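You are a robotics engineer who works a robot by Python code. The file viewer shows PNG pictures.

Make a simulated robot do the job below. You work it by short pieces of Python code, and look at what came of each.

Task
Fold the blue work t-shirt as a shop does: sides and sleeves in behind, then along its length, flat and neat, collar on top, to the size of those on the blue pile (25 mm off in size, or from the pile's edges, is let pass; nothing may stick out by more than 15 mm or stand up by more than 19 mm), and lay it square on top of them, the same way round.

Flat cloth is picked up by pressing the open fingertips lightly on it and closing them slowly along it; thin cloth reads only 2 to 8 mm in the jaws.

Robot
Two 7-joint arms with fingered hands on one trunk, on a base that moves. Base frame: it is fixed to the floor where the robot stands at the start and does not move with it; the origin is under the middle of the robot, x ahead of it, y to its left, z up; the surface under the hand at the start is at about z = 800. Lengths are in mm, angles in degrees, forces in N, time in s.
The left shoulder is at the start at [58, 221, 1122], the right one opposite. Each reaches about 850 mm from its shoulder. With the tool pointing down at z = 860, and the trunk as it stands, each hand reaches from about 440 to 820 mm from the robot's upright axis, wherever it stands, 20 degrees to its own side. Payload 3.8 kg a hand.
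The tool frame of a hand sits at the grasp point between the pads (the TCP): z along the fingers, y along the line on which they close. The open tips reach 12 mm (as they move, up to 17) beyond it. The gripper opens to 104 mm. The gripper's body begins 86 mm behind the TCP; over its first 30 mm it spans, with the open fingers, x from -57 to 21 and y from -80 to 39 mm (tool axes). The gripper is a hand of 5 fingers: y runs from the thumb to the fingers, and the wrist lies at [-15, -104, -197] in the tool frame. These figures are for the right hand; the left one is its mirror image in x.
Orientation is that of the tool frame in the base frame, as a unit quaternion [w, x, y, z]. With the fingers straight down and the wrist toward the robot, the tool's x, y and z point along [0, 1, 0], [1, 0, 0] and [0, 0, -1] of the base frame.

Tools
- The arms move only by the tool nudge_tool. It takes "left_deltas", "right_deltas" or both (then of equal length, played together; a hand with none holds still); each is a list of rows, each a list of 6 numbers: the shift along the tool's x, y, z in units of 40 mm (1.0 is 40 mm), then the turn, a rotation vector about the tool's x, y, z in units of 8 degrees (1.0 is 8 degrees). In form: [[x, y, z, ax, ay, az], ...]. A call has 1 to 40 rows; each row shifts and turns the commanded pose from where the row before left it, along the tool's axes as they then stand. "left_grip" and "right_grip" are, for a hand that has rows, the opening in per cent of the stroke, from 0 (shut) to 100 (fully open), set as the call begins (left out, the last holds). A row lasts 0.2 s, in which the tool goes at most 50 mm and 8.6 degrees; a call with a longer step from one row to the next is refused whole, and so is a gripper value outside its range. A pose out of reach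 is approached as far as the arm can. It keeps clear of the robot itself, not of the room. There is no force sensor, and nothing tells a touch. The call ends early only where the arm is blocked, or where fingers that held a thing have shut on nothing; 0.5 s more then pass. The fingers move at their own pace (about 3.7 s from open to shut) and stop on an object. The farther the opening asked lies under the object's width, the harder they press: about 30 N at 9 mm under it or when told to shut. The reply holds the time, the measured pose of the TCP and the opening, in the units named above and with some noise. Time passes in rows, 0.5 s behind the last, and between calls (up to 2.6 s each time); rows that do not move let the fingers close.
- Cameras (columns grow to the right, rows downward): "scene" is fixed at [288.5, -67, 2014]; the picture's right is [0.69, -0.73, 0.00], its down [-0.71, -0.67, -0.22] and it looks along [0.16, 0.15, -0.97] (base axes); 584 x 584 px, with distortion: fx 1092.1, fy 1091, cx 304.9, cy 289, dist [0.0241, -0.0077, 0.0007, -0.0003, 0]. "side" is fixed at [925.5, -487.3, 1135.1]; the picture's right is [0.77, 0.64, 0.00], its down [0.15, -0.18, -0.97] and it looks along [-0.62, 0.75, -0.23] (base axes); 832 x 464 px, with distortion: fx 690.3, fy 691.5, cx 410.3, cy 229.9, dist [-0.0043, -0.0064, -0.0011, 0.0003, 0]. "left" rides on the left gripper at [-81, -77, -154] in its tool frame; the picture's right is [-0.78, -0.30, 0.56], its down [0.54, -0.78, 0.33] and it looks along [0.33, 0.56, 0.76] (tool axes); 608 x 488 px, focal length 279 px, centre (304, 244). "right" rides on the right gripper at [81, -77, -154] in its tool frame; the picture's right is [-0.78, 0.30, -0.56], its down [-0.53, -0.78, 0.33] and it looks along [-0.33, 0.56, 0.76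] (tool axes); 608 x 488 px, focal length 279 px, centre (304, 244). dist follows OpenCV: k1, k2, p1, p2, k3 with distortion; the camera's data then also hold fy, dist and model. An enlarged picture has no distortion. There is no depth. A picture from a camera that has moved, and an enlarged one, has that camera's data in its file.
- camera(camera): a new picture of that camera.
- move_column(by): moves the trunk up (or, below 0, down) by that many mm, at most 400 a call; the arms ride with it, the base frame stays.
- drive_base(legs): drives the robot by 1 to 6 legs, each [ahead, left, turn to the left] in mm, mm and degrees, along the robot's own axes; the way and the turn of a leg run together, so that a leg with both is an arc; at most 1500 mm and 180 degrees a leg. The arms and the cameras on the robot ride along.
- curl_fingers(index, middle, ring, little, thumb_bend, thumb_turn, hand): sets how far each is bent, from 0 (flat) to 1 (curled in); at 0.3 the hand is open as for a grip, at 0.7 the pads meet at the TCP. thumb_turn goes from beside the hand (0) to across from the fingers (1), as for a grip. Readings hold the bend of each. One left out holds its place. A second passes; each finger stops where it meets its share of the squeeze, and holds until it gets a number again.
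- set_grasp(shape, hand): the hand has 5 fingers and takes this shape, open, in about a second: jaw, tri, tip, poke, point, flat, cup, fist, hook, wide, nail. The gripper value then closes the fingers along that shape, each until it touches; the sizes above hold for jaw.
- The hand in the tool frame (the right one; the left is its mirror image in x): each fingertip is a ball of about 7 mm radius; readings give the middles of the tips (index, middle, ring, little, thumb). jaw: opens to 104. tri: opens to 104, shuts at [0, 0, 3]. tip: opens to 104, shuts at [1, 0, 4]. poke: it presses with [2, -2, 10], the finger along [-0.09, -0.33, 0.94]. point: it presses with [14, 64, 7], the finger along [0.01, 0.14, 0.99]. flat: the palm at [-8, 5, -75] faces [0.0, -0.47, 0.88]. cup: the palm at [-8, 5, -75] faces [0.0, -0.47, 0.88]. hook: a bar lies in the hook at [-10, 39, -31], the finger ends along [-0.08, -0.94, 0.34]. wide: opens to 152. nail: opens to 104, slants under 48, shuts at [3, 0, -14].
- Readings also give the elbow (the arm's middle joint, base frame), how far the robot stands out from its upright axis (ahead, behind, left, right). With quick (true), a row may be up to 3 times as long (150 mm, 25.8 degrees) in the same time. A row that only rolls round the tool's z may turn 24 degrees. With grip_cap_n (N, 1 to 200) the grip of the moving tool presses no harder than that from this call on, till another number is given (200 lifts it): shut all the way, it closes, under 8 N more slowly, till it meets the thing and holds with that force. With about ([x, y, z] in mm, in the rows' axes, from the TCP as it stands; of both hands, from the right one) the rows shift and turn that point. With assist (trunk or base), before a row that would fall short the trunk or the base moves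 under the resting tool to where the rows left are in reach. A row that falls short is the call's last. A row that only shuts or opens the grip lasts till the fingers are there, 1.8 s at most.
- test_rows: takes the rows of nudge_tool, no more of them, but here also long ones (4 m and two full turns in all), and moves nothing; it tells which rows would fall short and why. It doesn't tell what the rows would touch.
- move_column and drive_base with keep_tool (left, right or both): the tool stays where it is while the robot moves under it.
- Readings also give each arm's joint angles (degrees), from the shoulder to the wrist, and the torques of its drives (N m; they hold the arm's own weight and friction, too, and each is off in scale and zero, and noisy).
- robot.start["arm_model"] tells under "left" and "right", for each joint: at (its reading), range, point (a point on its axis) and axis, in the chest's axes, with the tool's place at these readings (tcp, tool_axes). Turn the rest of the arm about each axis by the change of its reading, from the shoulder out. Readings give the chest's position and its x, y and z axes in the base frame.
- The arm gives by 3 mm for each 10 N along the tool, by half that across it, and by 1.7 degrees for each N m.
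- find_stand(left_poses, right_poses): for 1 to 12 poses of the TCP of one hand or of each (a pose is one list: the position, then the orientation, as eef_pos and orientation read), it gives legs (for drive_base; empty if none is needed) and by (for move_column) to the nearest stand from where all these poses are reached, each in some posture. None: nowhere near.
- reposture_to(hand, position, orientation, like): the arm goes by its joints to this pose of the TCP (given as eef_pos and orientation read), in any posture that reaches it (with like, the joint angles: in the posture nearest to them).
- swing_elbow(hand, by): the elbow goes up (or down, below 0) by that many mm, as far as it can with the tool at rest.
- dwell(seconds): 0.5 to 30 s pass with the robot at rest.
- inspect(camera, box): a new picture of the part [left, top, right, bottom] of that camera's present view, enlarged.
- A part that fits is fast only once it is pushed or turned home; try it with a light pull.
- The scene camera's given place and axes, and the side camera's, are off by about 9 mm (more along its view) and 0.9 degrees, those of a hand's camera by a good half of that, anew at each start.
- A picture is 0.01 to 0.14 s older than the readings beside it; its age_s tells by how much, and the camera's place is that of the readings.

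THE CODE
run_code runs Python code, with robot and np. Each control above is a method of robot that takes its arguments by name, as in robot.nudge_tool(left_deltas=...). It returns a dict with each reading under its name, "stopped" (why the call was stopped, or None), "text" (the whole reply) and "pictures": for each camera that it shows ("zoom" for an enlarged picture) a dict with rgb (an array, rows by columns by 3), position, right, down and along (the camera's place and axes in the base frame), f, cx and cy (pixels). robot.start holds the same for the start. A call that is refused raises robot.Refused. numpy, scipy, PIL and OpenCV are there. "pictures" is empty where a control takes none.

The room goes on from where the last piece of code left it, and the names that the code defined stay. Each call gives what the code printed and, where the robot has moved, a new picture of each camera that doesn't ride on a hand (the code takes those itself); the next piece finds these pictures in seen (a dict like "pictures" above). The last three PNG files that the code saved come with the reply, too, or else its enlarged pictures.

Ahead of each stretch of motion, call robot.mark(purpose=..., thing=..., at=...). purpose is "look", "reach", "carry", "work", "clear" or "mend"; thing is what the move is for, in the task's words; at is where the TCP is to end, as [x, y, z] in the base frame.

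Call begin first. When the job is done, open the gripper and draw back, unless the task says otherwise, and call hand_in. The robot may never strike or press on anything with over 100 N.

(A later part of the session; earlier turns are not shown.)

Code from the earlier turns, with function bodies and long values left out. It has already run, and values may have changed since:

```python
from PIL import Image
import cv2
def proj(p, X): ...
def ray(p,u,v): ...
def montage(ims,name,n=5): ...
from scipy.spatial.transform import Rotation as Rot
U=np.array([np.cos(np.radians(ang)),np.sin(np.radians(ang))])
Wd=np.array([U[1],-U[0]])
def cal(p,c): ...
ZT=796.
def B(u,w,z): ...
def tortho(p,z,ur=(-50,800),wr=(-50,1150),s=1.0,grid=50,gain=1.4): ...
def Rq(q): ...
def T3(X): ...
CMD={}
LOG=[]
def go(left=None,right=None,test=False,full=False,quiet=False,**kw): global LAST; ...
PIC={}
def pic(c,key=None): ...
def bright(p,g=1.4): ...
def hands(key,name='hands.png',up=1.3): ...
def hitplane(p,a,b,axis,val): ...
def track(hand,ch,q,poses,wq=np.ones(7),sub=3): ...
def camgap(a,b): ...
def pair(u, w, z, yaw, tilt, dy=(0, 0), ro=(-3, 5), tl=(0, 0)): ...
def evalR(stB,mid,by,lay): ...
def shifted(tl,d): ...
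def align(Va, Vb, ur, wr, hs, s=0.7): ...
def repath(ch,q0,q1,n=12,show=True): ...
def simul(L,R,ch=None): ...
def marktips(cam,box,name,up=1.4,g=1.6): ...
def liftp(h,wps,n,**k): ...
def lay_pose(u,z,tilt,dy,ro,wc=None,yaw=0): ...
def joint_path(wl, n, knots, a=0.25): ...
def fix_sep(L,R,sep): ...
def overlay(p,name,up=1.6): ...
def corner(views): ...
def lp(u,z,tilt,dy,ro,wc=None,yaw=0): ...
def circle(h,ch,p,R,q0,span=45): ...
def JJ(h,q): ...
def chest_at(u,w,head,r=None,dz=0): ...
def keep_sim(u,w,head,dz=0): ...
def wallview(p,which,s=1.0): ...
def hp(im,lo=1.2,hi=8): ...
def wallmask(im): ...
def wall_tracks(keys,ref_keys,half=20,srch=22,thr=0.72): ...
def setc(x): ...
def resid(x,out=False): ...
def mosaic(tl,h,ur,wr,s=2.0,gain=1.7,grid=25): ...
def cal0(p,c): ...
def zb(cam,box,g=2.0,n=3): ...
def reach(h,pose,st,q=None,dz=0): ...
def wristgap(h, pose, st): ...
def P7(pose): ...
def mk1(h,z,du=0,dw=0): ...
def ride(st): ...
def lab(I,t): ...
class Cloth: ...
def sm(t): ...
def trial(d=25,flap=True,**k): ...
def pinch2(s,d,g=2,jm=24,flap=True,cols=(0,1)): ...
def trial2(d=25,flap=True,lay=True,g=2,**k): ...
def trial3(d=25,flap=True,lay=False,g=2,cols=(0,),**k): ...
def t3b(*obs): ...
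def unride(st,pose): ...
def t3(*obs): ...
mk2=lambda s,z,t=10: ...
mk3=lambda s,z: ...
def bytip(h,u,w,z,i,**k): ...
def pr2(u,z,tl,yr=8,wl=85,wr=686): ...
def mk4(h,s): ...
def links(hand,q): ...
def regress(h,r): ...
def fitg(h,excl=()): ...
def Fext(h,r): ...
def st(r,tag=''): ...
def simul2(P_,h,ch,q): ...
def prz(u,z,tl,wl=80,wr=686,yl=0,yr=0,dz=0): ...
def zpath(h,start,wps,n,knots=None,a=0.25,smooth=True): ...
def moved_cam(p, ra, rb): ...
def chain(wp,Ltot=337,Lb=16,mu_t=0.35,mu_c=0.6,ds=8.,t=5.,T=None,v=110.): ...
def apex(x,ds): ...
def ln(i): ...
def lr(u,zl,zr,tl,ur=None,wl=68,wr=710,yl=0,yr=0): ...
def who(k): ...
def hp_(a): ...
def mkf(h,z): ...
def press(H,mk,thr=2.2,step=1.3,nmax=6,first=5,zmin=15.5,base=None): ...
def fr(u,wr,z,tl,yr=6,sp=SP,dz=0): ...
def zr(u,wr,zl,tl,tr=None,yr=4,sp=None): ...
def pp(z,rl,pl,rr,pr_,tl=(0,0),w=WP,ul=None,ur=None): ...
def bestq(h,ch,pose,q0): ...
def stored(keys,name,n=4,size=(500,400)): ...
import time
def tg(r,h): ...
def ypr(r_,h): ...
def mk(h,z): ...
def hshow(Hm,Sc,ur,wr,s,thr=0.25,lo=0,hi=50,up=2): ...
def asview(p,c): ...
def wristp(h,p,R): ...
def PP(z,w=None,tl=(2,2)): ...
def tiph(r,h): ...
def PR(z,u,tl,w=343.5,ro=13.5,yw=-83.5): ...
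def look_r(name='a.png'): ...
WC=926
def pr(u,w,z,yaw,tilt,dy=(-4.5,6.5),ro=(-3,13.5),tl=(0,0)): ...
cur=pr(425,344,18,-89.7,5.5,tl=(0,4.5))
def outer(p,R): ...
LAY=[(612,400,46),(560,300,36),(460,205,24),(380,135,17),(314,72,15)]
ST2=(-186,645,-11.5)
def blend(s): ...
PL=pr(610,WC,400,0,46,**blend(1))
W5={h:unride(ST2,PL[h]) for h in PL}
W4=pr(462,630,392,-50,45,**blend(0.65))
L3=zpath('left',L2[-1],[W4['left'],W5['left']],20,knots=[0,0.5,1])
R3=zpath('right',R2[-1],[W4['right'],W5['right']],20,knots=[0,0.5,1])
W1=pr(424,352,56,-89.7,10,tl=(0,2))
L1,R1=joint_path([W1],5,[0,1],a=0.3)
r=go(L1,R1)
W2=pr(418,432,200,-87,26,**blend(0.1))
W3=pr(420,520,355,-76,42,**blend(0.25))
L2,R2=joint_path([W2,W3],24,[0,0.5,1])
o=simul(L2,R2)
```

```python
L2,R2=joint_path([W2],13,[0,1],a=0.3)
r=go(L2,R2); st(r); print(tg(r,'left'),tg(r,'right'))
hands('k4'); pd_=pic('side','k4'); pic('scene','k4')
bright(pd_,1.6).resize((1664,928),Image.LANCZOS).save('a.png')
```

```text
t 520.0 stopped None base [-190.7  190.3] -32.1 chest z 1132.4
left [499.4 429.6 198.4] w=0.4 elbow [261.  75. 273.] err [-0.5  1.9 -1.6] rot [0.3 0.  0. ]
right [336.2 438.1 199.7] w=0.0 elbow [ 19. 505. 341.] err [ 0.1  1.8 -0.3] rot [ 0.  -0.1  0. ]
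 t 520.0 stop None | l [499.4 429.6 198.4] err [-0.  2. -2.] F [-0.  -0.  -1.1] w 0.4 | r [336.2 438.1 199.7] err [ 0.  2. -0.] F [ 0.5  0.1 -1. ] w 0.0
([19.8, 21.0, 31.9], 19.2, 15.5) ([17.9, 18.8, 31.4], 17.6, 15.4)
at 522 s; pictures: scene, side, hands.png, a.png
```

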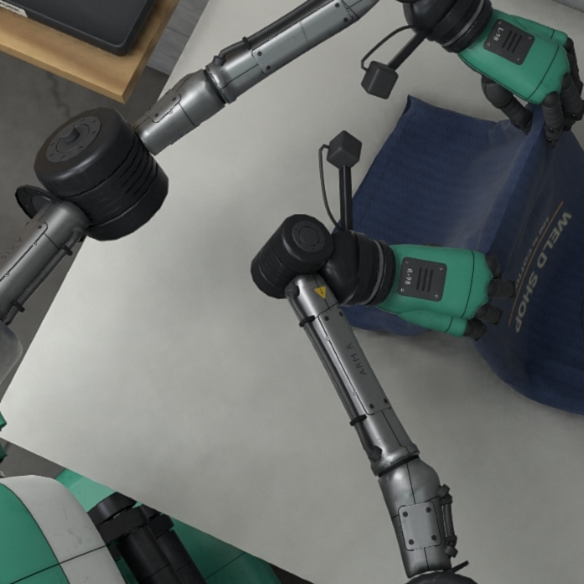

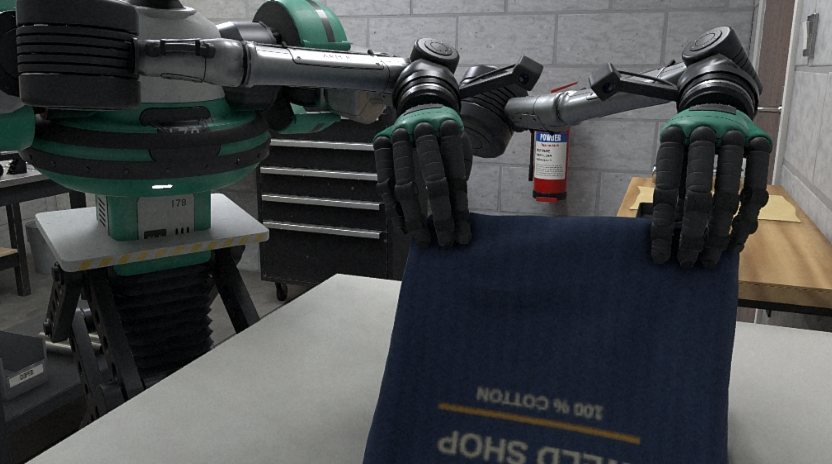

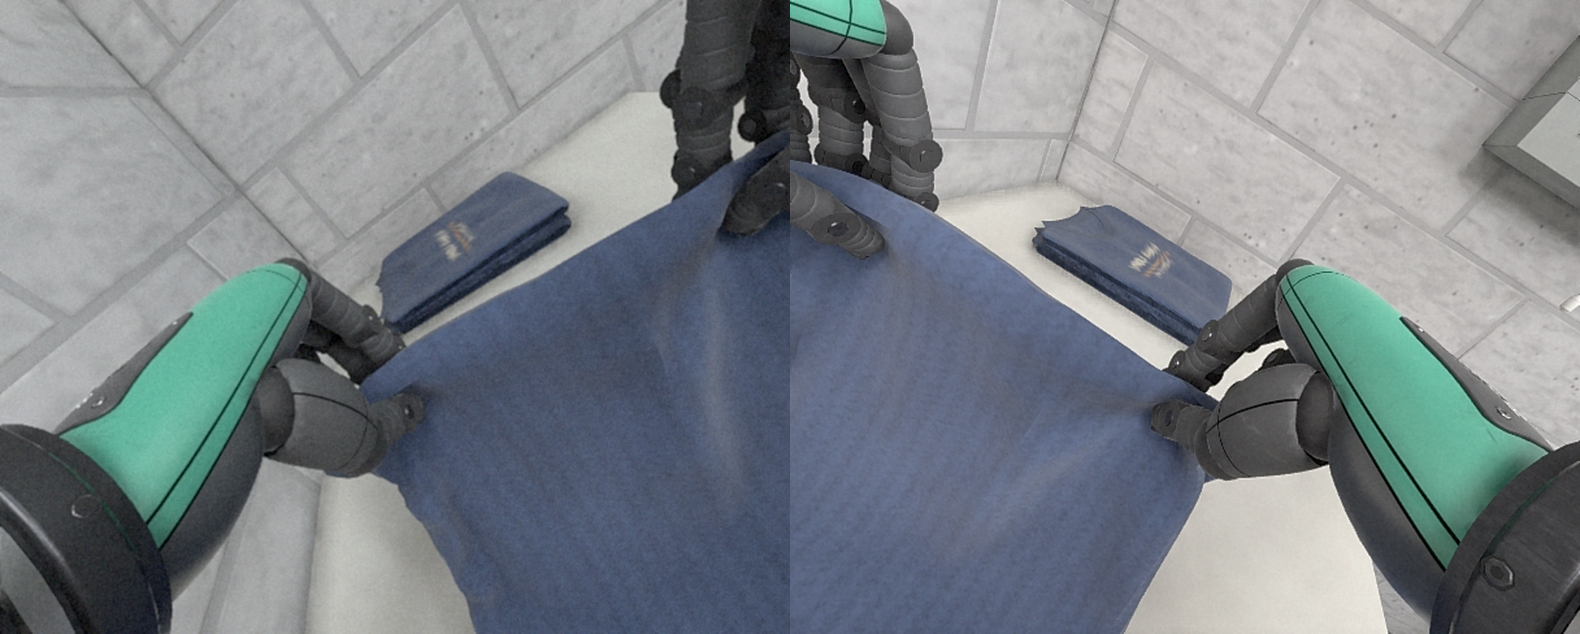

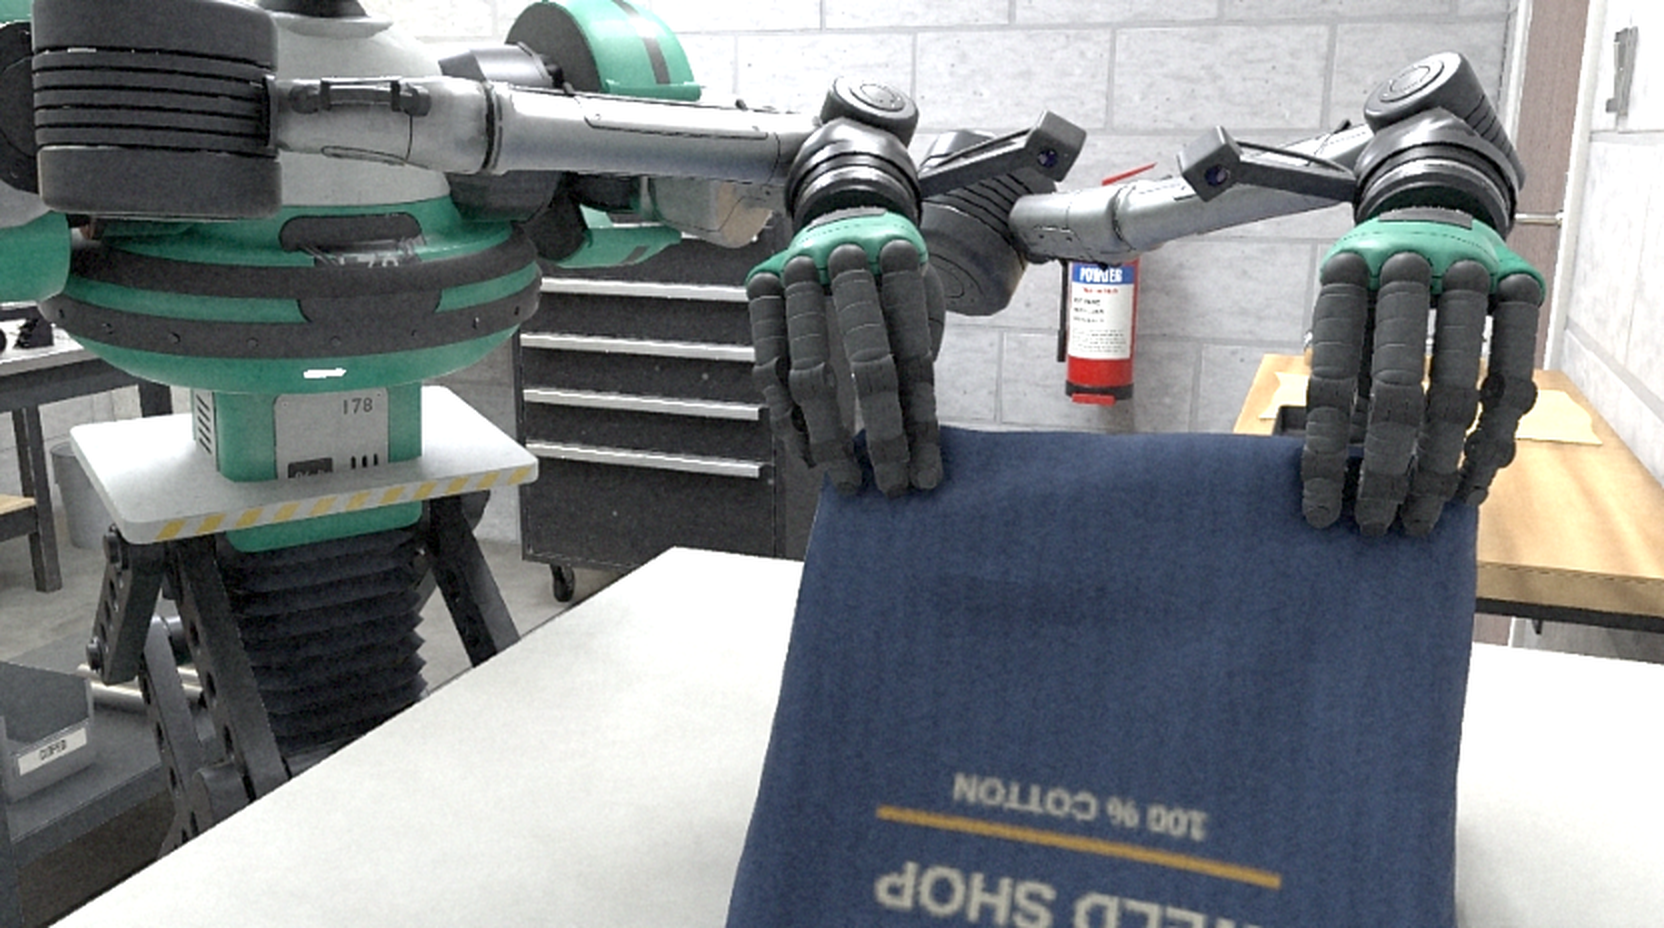

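```python
def edges_side(p,wplane,rows,x0=330,x1=800):
    q=cal(p,'side'); im=cv2.GaussianBlur(p['rgb'].astype('f4'),(0,0),1.0); out=[]
    for y in rows:
        m=(im[y,:,2]>im[y,:,0]*1.35)&(im[y,:,2]>im[y,:,1]*1.2); m[:x0]=0; m[x1:]=0
        xs=np.where(m)[0]
        if len(xs)<20: continue
        a=hitplane(q,xs[0],y,'w',wplane); b=hitplane(q,xs[-1],y,'w',wplane); out.append((y,xs[0],xs[-1],a[[0,2]].round(),b[[0,2]].round(),round(b[0]-a[0])))
    return out
for e in edges_side(PIC['k4','side'],445,range(250,464,20)): print(e)
print()
for e in edges_side(PIC['x','side'],497,range(230,464,20)): print(e)
montage([bright(PIC['x','side'],1.6),bright(PIC['k4','side'],1.6)],'a.png',2)
z=robot.inspect(camera='scene',box=[330,60,584,440])['pictures']['zoom']; bright(z,2.0).resize((900,900),Image.LANCZOS).save('b.png')
_,I1=zb('side',[340,190,520,330],g=2.6,n=3); _,I2=zb('side',[600,190,780,330],g=2.6,n=3); montage([I1,I2],'c.png',2)
```

```text
(250, np.int64(410), np.int64(731), array([299., 184.]), array([547., 208.]), 248)
(270, np.int64(405), np.int64(735), array([295., 166.]), array([551., 194.]), 257)
(290, np.int64(402), np.int64(735), array([292., 147.]), array([553., 179.]), 261)
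(310, np.int64(398), np.int64(734), array([288., 128.]), array([554., 164.]), 266)
(330, np.int64(394), np.int64(732), array([284., 109.]), array([554., 148.]), 270)
(350, np.int64(391), np.int64(730), array([281.,  89.]), array([554., 132.]), 273)
(370, np.int64(386), np.int64(727), array([276.,  69.]), array([554., 116.]), 278)
(390, np.int64(382), np.int64(726), array([272.,  48.]), array([555., 100.]), 283)
(410, np.int64(377), np.int64(725), array([267.,  27.]), array([556.,  84.]), 289)
(430, np.int64(371), np.int64(725), array([260.,   6.]), array([558.,  67.]), 297)
(450, np.int64(366), np.int64(725), array([255., -16.]), array([559.,  50.]), 304)

(230, np.int64(372), np.int64(666), array([287., 212.]), array([502., 231.]), 215)
(250, np.int64(354), np.int64(723), array([271., 194.]), array([538., 221.]), 267)
(270, np.int64(355), np.int64(721), array([272., 178.]), array([538., 207.]), 266)
(290, np.int64(354), np.int64(716), array([271., 161.]), array([537., 193.]), 266)
(310, np.int64(351), np.int64(714), array([268., 143.]), array([537., 179.]), 269)
(330, np.int64(349), np.int64(713), array([266., 126.]), array([538., 165.]), 272)
(350, np.int64(346), np.int64(712), array([262., 107.]), array([538., 151.]), 276)
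(370, np.int64(342), np.int64(712), array([258.,  89.]), array([540., 136.]), 282)
(390, np.int64(339), np.int64(712), array([255.,  70.]), array([541., 122.]), 286)
(410, np.int64(335), np.int64(711), array([251.,  50.]), array([542., 107.]), 292)
(430, np.int64(333), np.int64(710), array([248.,  31.]), array([543.,  92.]), 295)
(450, np.int64(330), np.int64(710), array([245.,  11.]), array([544.,  76.]), 300)
at 525 s; pictures: a.png, b.png, c.png
```

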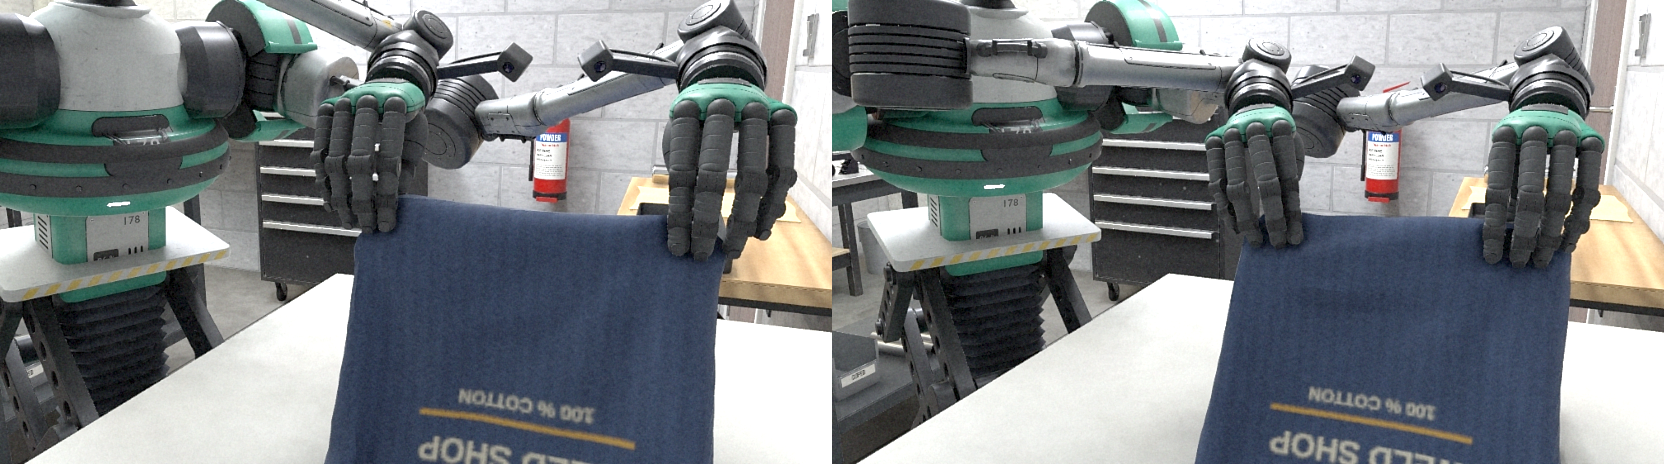

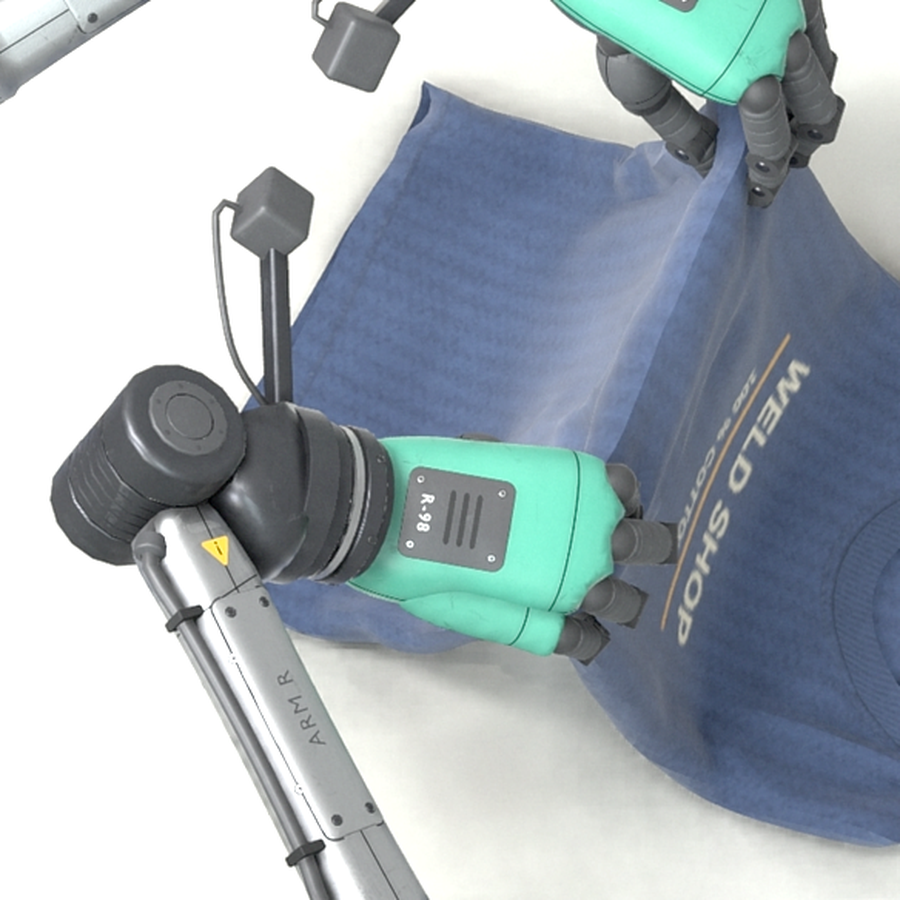

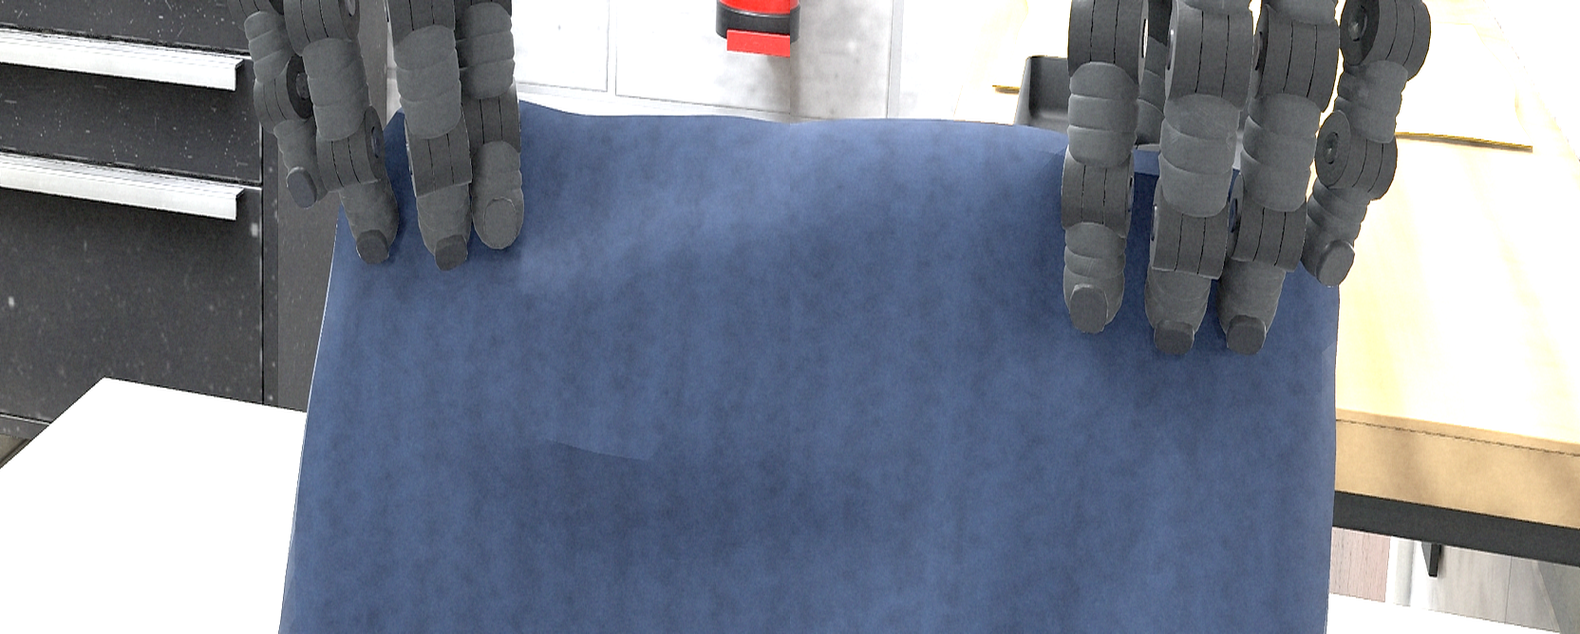

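```python
def blue(p,s=1.0):
    im=cv2.GaussianBlur(p['rgb'].astype('f4'),(0,0),s); return (im[...,2]>im[...,0]*1.3)&(im[...,2]>im[...,1]*1.15)
def sil_edge(key,rows,side='near',x0=330,x1=800,ws=np.arange(380,640,1.0)):
    sd=cal(PIC[key,'side'],'side'); sc=cal(PIC[key,'scene'],'scene'); md=blue(sd); ms=blue(sc); out=[]
    for y in rows:
        xs=np.where(md[y,x0:x1])[0]+x0
        if len(xs)<20: continue
        x=xs[0] if side=='near' else xs[-1]
        pts=np.array([hitplane(sd,x,y,'w',w) for w in ws]); X=np.array([B(u,w,ZT+h) for u,w,h in pts]); uv,_=proj(sc,X)
        ok=(uv[:,0]>=0)&(uv[:,0]<583)&(uv[:,1]>=0)&(uv[:,1]<583)&(pts[:,2]>0)
        ins=np.zeros(len(ws),bool); ins[ok]=ms[uv[ok,1].round().astype(int),uv[ok,0].round().astype(int)]
        tr=np.where((ins[1:]!=ins[:-1])&ok[1:]&ok[:-1])[0]
        out.append((y,[(pts[i].round().tolist(),'in' if ins[i+1] else 'out') for i in tr]))
    return out
for e in sil_edge('k4',range(330,464,20)): print(e)
print()
for e in sil_edge('x',range(330,464,20)): print(e)
ims=[]
for flap in (True,False):
    c=Cloth(f0=130,Lb=15); c.run(0.3); xp=pinch2(c,47,g=3,flap=flap); z0=c.x[c.pins[0],2]
    c.run(1.5,lambda t:np.array([0,90*sm(t),(198-z0)*sm(t)])); c.run(0.6)
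    print(flap,round(xp),c.widths(bs=(14,100,170,240,294,336,378,420,460,490,530,560,630)))
    ims.append(c.img())
montage(ims,'a.png',1)
tortho(cal(PIC['k4','scene'],'scene'),ZT+10,ur=(200,660),wr=(150,680),s=2).save('b.png')
```

```text
(330, [([291.0, 461.0, 116.0], 'in'), ([301.0, 485.0, 126.0], 'out'), ([302.0, 487.0, 127.0], 'in')])
(350, [([290.0, 468.0, 100.0], 'in'), ([299.0, 490.0, 110.0], 'out'), ([300.0, 492.0, 111.0], 'in')])
(370, [([290.0, 477.0, 85.0], 'in')])
(390, [([289.0, 484.0, 70.0], 'in')])
(410, [([288.0, 493.0, 56.0], 'in')])
(430, [([287.0, 504.0, 43.0], 'in')])
(450, [([287.0, 514.0, 30.0], 'in')])

(330, [([277.0, 521.0, 136.0], 'in'), ([279.0, 525.0, 138.0], 'out'), ([285.0, 537.0, 143.0], 'in')])
(350, [([276.0, 523.0, 120.0], 'in'), ([284.0, 540.0, 128.0], 'out'), ([285.0, 542.0, 129.0], 'in')])
(370, [([274.0, 528.0, 105.0], 'in'), ([283.0, 546.0, 114.0], 'out'), ([284.0, 548.0, 115.0], 'in')])
(390, [([273.0, 532.0, 90.0], 'in'), ([281.0, 547.0, 98.0], 'out'), ([282.0, 549.0, 99.0], 'in')])
(410, [([272.0, 538.0, 75.0], 'in'), ([278.0, 549.0, 82.0], 'out'), ([279.0, 550.0, 82.0], 'in')])
(430, [([273.0, 545.0, 62.0], 'in')])
(450, [([273.0, 550.0, 47.0], 'in')])
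True 83 [133, 134, 128, 126, 124, 125, 126, 127, 127, 128, 133, 133, 131]
False 83 [141, 137, 118, 100, 103, 107, 106, 115, 119, 123, 130, 136, 141]
at 525 s; pictures: a.png, b.png
```

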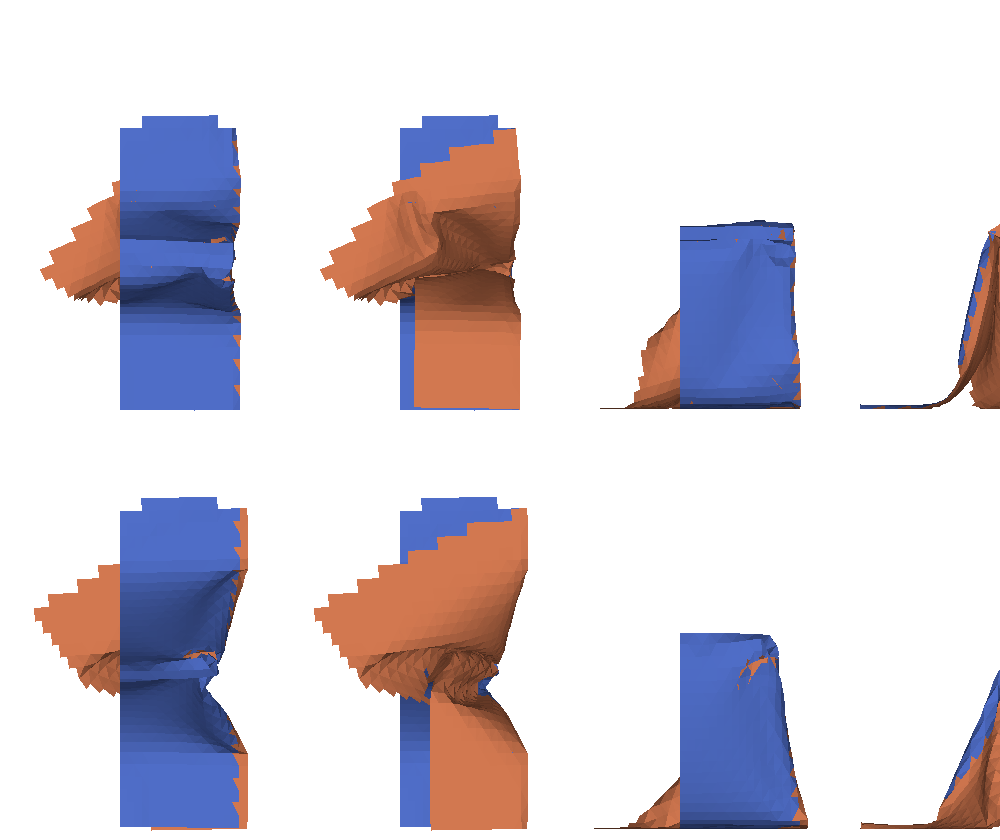

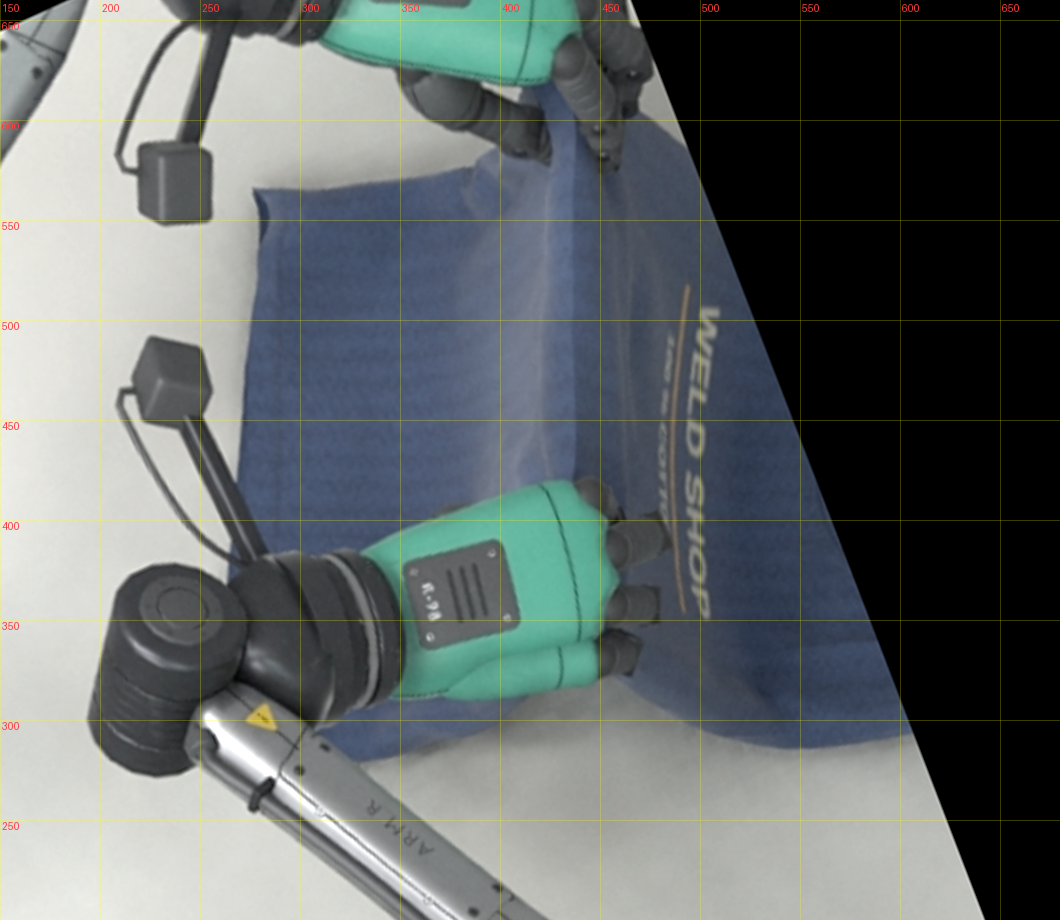

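```python
W3=pr(422,522,362,-76,42,**blend(0.25))
L2,R2=joint_path([W3],16,[0,1],a=0.35)
t=go(L2,R2,test=True)
if 'every row is in reach' in t['text']:
    r=go(L2,R2,full=True); st(r); print(tg(r,'left'),tg(r,'right'))
    hands('k5'); pd_=pic('side','k5'); pic('scene','k5')
    bright(pd_,1.8).resize((1664,928),Image.LANCZOS).save('a.png')
    z=robot.inspect(camera='scene',box=[380,60,584,440])['pictures']['zoom']; bright(z,2.0).resize((900,900),Image.LANCZOS).save('b.png')
```

```text
every row is in reach
left fingertips at the last pose, as now bent (base frame): [[771.0, -49.0, 1160.0], [786.0, -38.0, 1158.0], [798.0, -26.0, 1156.0], [810.0, -14.0, 1166.0], [768.0, -33.0, 1150.0]]
right fingertips at the last pose, as now bent (base frame): [[644.0, -127.0, 1158.0], [633.0, -135.0, 1156.0], [614.0, -143.0, 1153.0], [599.0, -152.0, 1161.0], [633.0, -119.0, 1147.0]]
t 528.9 stopped None base [-190.7  190.3] -32.1 chest z 1132.5
left [501.9 504.3 360.3] w=0.0 elbow [260. 108. 315.] err [ 0.3  2.1 -1.7] rot [0.1 0.1 0.1]
   q [91.4, 20.6, -37.7, 44.2, 100.6, -56.5, -45.8] tq [19.63, 0.35, 4.94, 5.32, 0.79, 0.92, -0.06] 
   tips [[-5.7, 10.3, 4.8], [11.3, 7.1, 3.9], [28.4, 2.0, -0.3], [43.1, 2.4, -12.6], [-2.1, -8.9, 2.8]] bend [0.66, 0.7, 0.71, 0.72, 0.68, 1.0]
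right [342.4 544.2 361.6] w=0.0 elbow [-33. 570. 423.] err [ 0.   2.4 -0.4] rot [0.1 0.2 0.1]
   q [118.4, 9.5, -94.7, 85.4, 29.4, -105.3, 102.5] tq [14.99, 0.9, 7.65, -2.21, -0.97, 0.02, -0.04] 
   tips [[6.8, 7.4, 5.4], [-7.1, 3.7, 5.5], [-27.3, -3.0, -1.5], [-42.5, 1.9, -11.8], [2.8, -12.4, 3.8]] bend [0.67, 0.7, 0.73, 0.72, 0.68, 1.0]
 t 528.9 stop None | l [501.9 504.3 360.3] err [ 0.  2. -2.] F [ 0.2 -0.4 -1. ] w 0.0 | r [342.4 544.2 361.6] err [ 0.  2. -0.] F [-0.   0.2 -0.4] w 0.0
([19.6, 20.9, 32.5], 19.2, 16.0) ([20.3, 19.0, 32.0], 19.8, 16.1)
at 530 s; pictures: scene, side, hands.png, a.png, b.png
```

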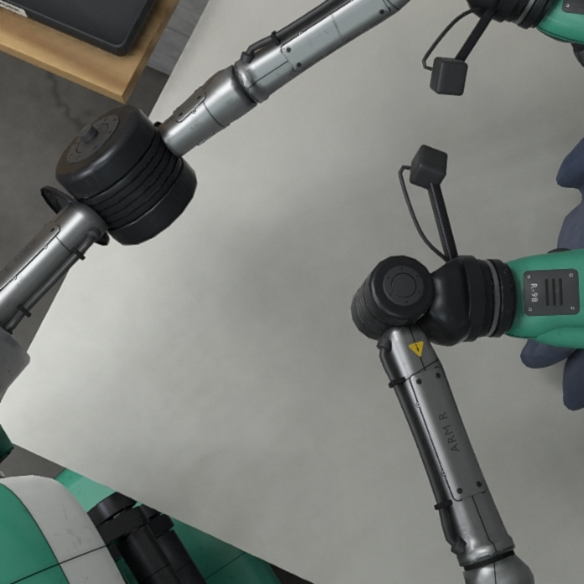

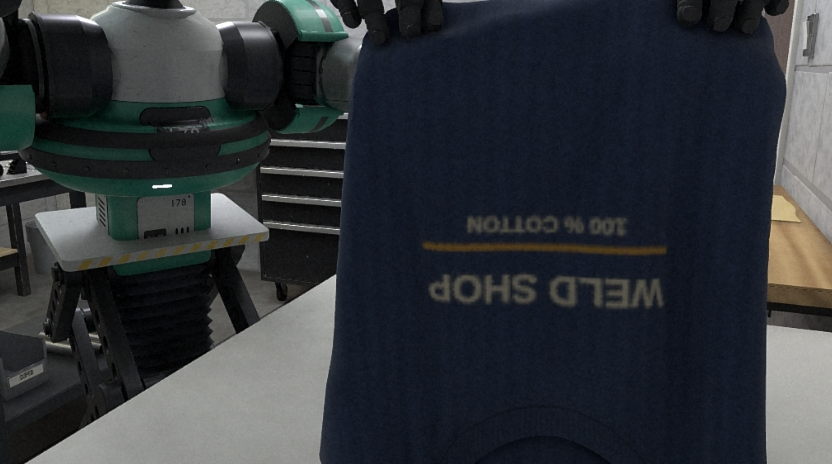

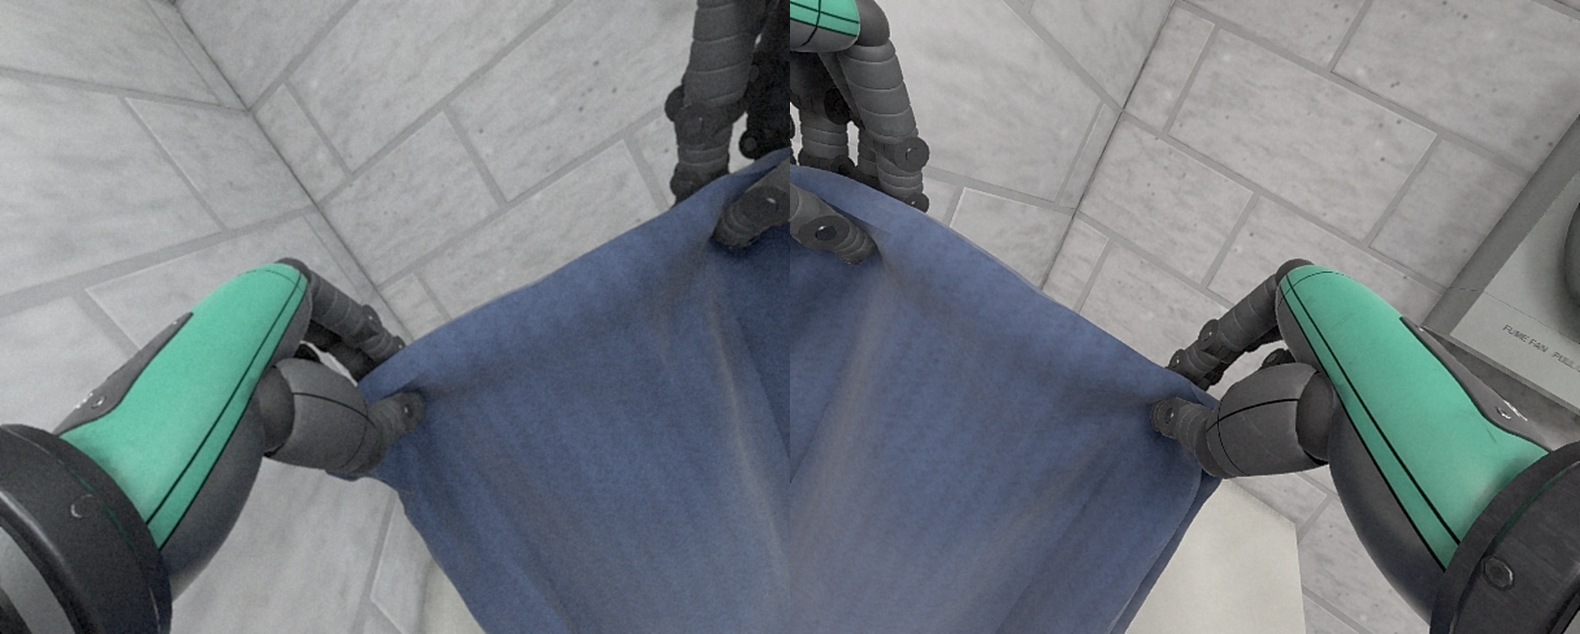

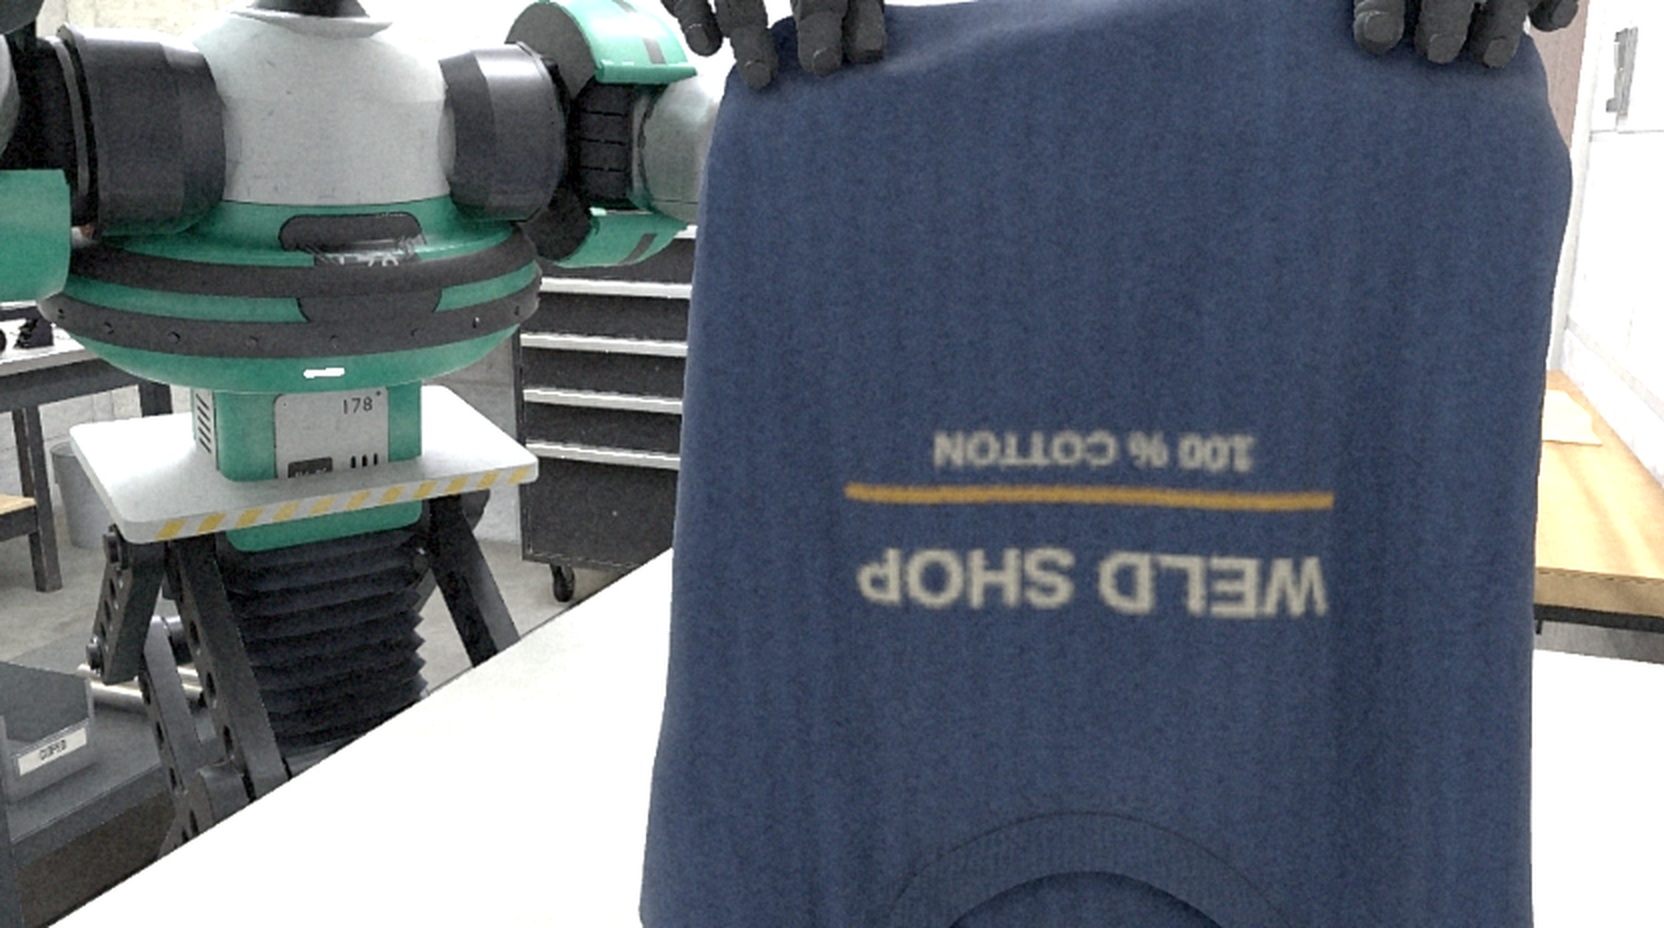

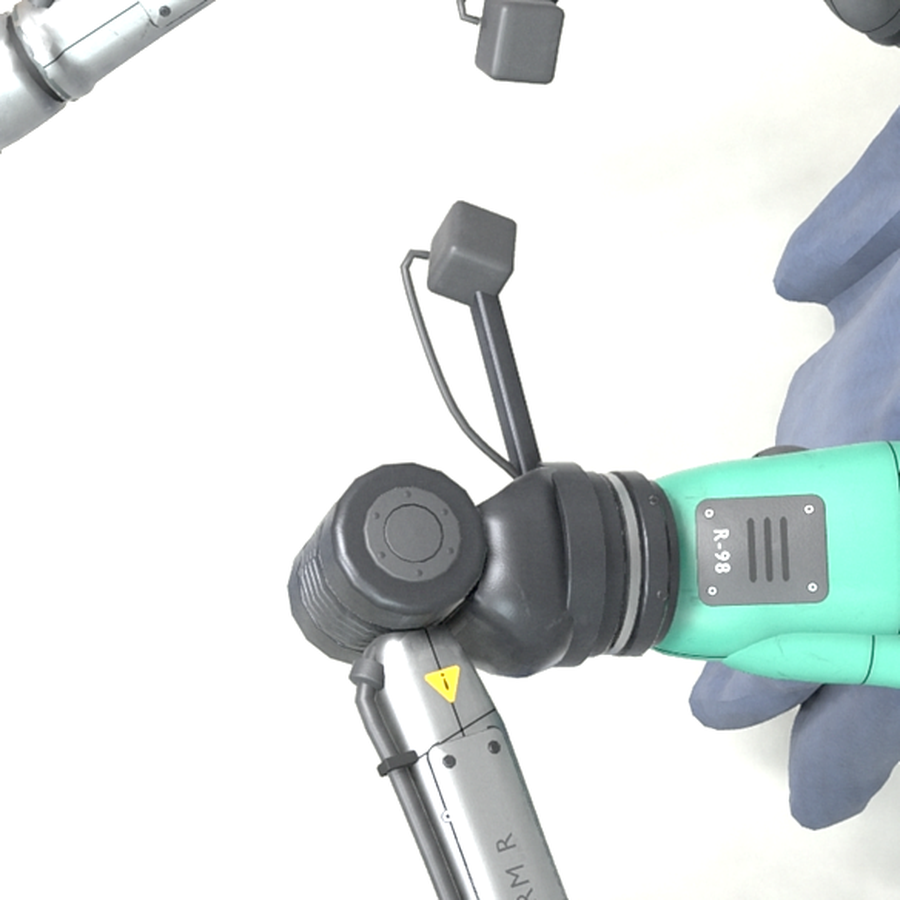

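```python
def hang_w(key,mid,yaw,off=10,slope=0.08,rows=range(50,464,30),x0=300):
    p=PIC[key,'side']; q=cal(p,'side'); md=blue(p); a=np.radians(yaw)
    f=np.cos(a)*U-np.sin(a)*Wd; l=-np.sin(a)*U-np.cos(a)*Wd
    n=np.r_[f,slope]; p0=B(mid[0],mid[1],ZT+mid[2])+np.r_[f,0]*off
    def hit(x,y):
        d=ray(q,x,y); t=((p0-q['position'])@n)/(d@n); X=q['position']+t*d; return round(float((X-p0)[:2]@l)),round(float(X[2]-ZT))
    for y in rows:
        xs=np.where(md[y,x0:])[0]+x0
        A,B_=hit(xs[0],y),hit(xs[-1],y); print(y,xs[0],xs[-1],A,B_,B_[0]-A[0])
    return hit
hit=hang_w('k5',(422,524,361),-76,rows=list(range(50,464,30))+[460])
print('orange',hit(423,245),hit(667,250))
tortho(cal(PIC['k5','scene'],'scene'),ZT+70,ur=(200,660),wr=(350,700),s=2).save('b.png')
```

```text
50 362 770 (-117, 347) (130, 347) 247
80 353 783 (-123, 328) (139, 330) 262
110 349 781 (-125, 309) (140, 312) 265
140 347 775 (-127, 290) (138, 294) 265
170 345 772 (-128, 271) (138, 276) 266
200 343 768 (-129, 251) (137, 258) 266
230 341 767 (-131, 231) (138, 239) 269
260 339 765 (-132, 211) (139, 220) 271
290 338 764 (-133, 190) (140, 201) 273
320 336 764 (-135, 169) (141, 182) 276
350 334 763 (-136, 148) (143, 162) 279
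380 329 763 (-140, 126) (144, 142) 284
410 326 763 (-142, 104) (146, 122) 288
440 323 763 (-144, 81) (148, 102) 292
460 324 764 (-144, 66) (150, 88) 294
orange (-76, 223) (79, 225)
at 530 s; pictures: b.png
```

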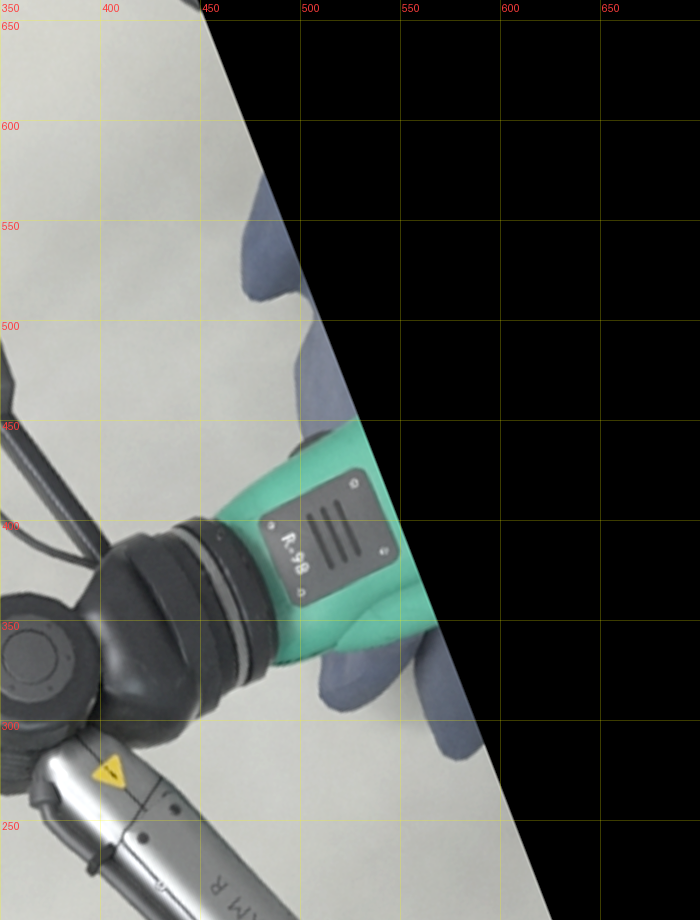

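```python
import copy
def rotpins(c,deg,T=0.8,dx=0):
    P=c.x[c.pins].copy(); m=P.mean(0)
    # inner side (small x) goes up
    Rm=Rot.from_rotvec([0,np.radians(deg),0]).as_matrix(); Q=(P-m)@Rm.T+m+[dx,0,0]
    c.run(T,lambda t:(Q-P)*sm(t))
t0=time.time()
c=Cloth(f0=130,Lb=18); c.run(0.3); xp=pinch2(c,50,g=3,flap=True,cols=(-1,0,1)); z0=c.x[c.pins[0],2]
c.run(1.8,lambda t:np.array([0,0,(360-z0)*sm(t)])); c.run(1.0); C0=c
print(round(xp),c.widths(),round(time.time()-t0)); ims=[c.img()]
for deg,dx in ((15,0),(30,0),(0,-12)):
    c=copy.deepcopy(C0); rotpins(c,deg,dx=dx); c.run(0.8); print(deg,dx,c.widths(),round(time.time()-t0)); ims.append(c.img())
montage(ims,'a.png',2)
```

```text
67 [122, 123, 126, 125, 127, 127] 12
15 0 [114, 121, 127, 125, 125, 124] 16
30 0 [101, 113, 127, 121, 120, 117] 21
0 -12 [118, 114, 112, 118, 120, 123] 26
at 530 s; pictures: a.png
```

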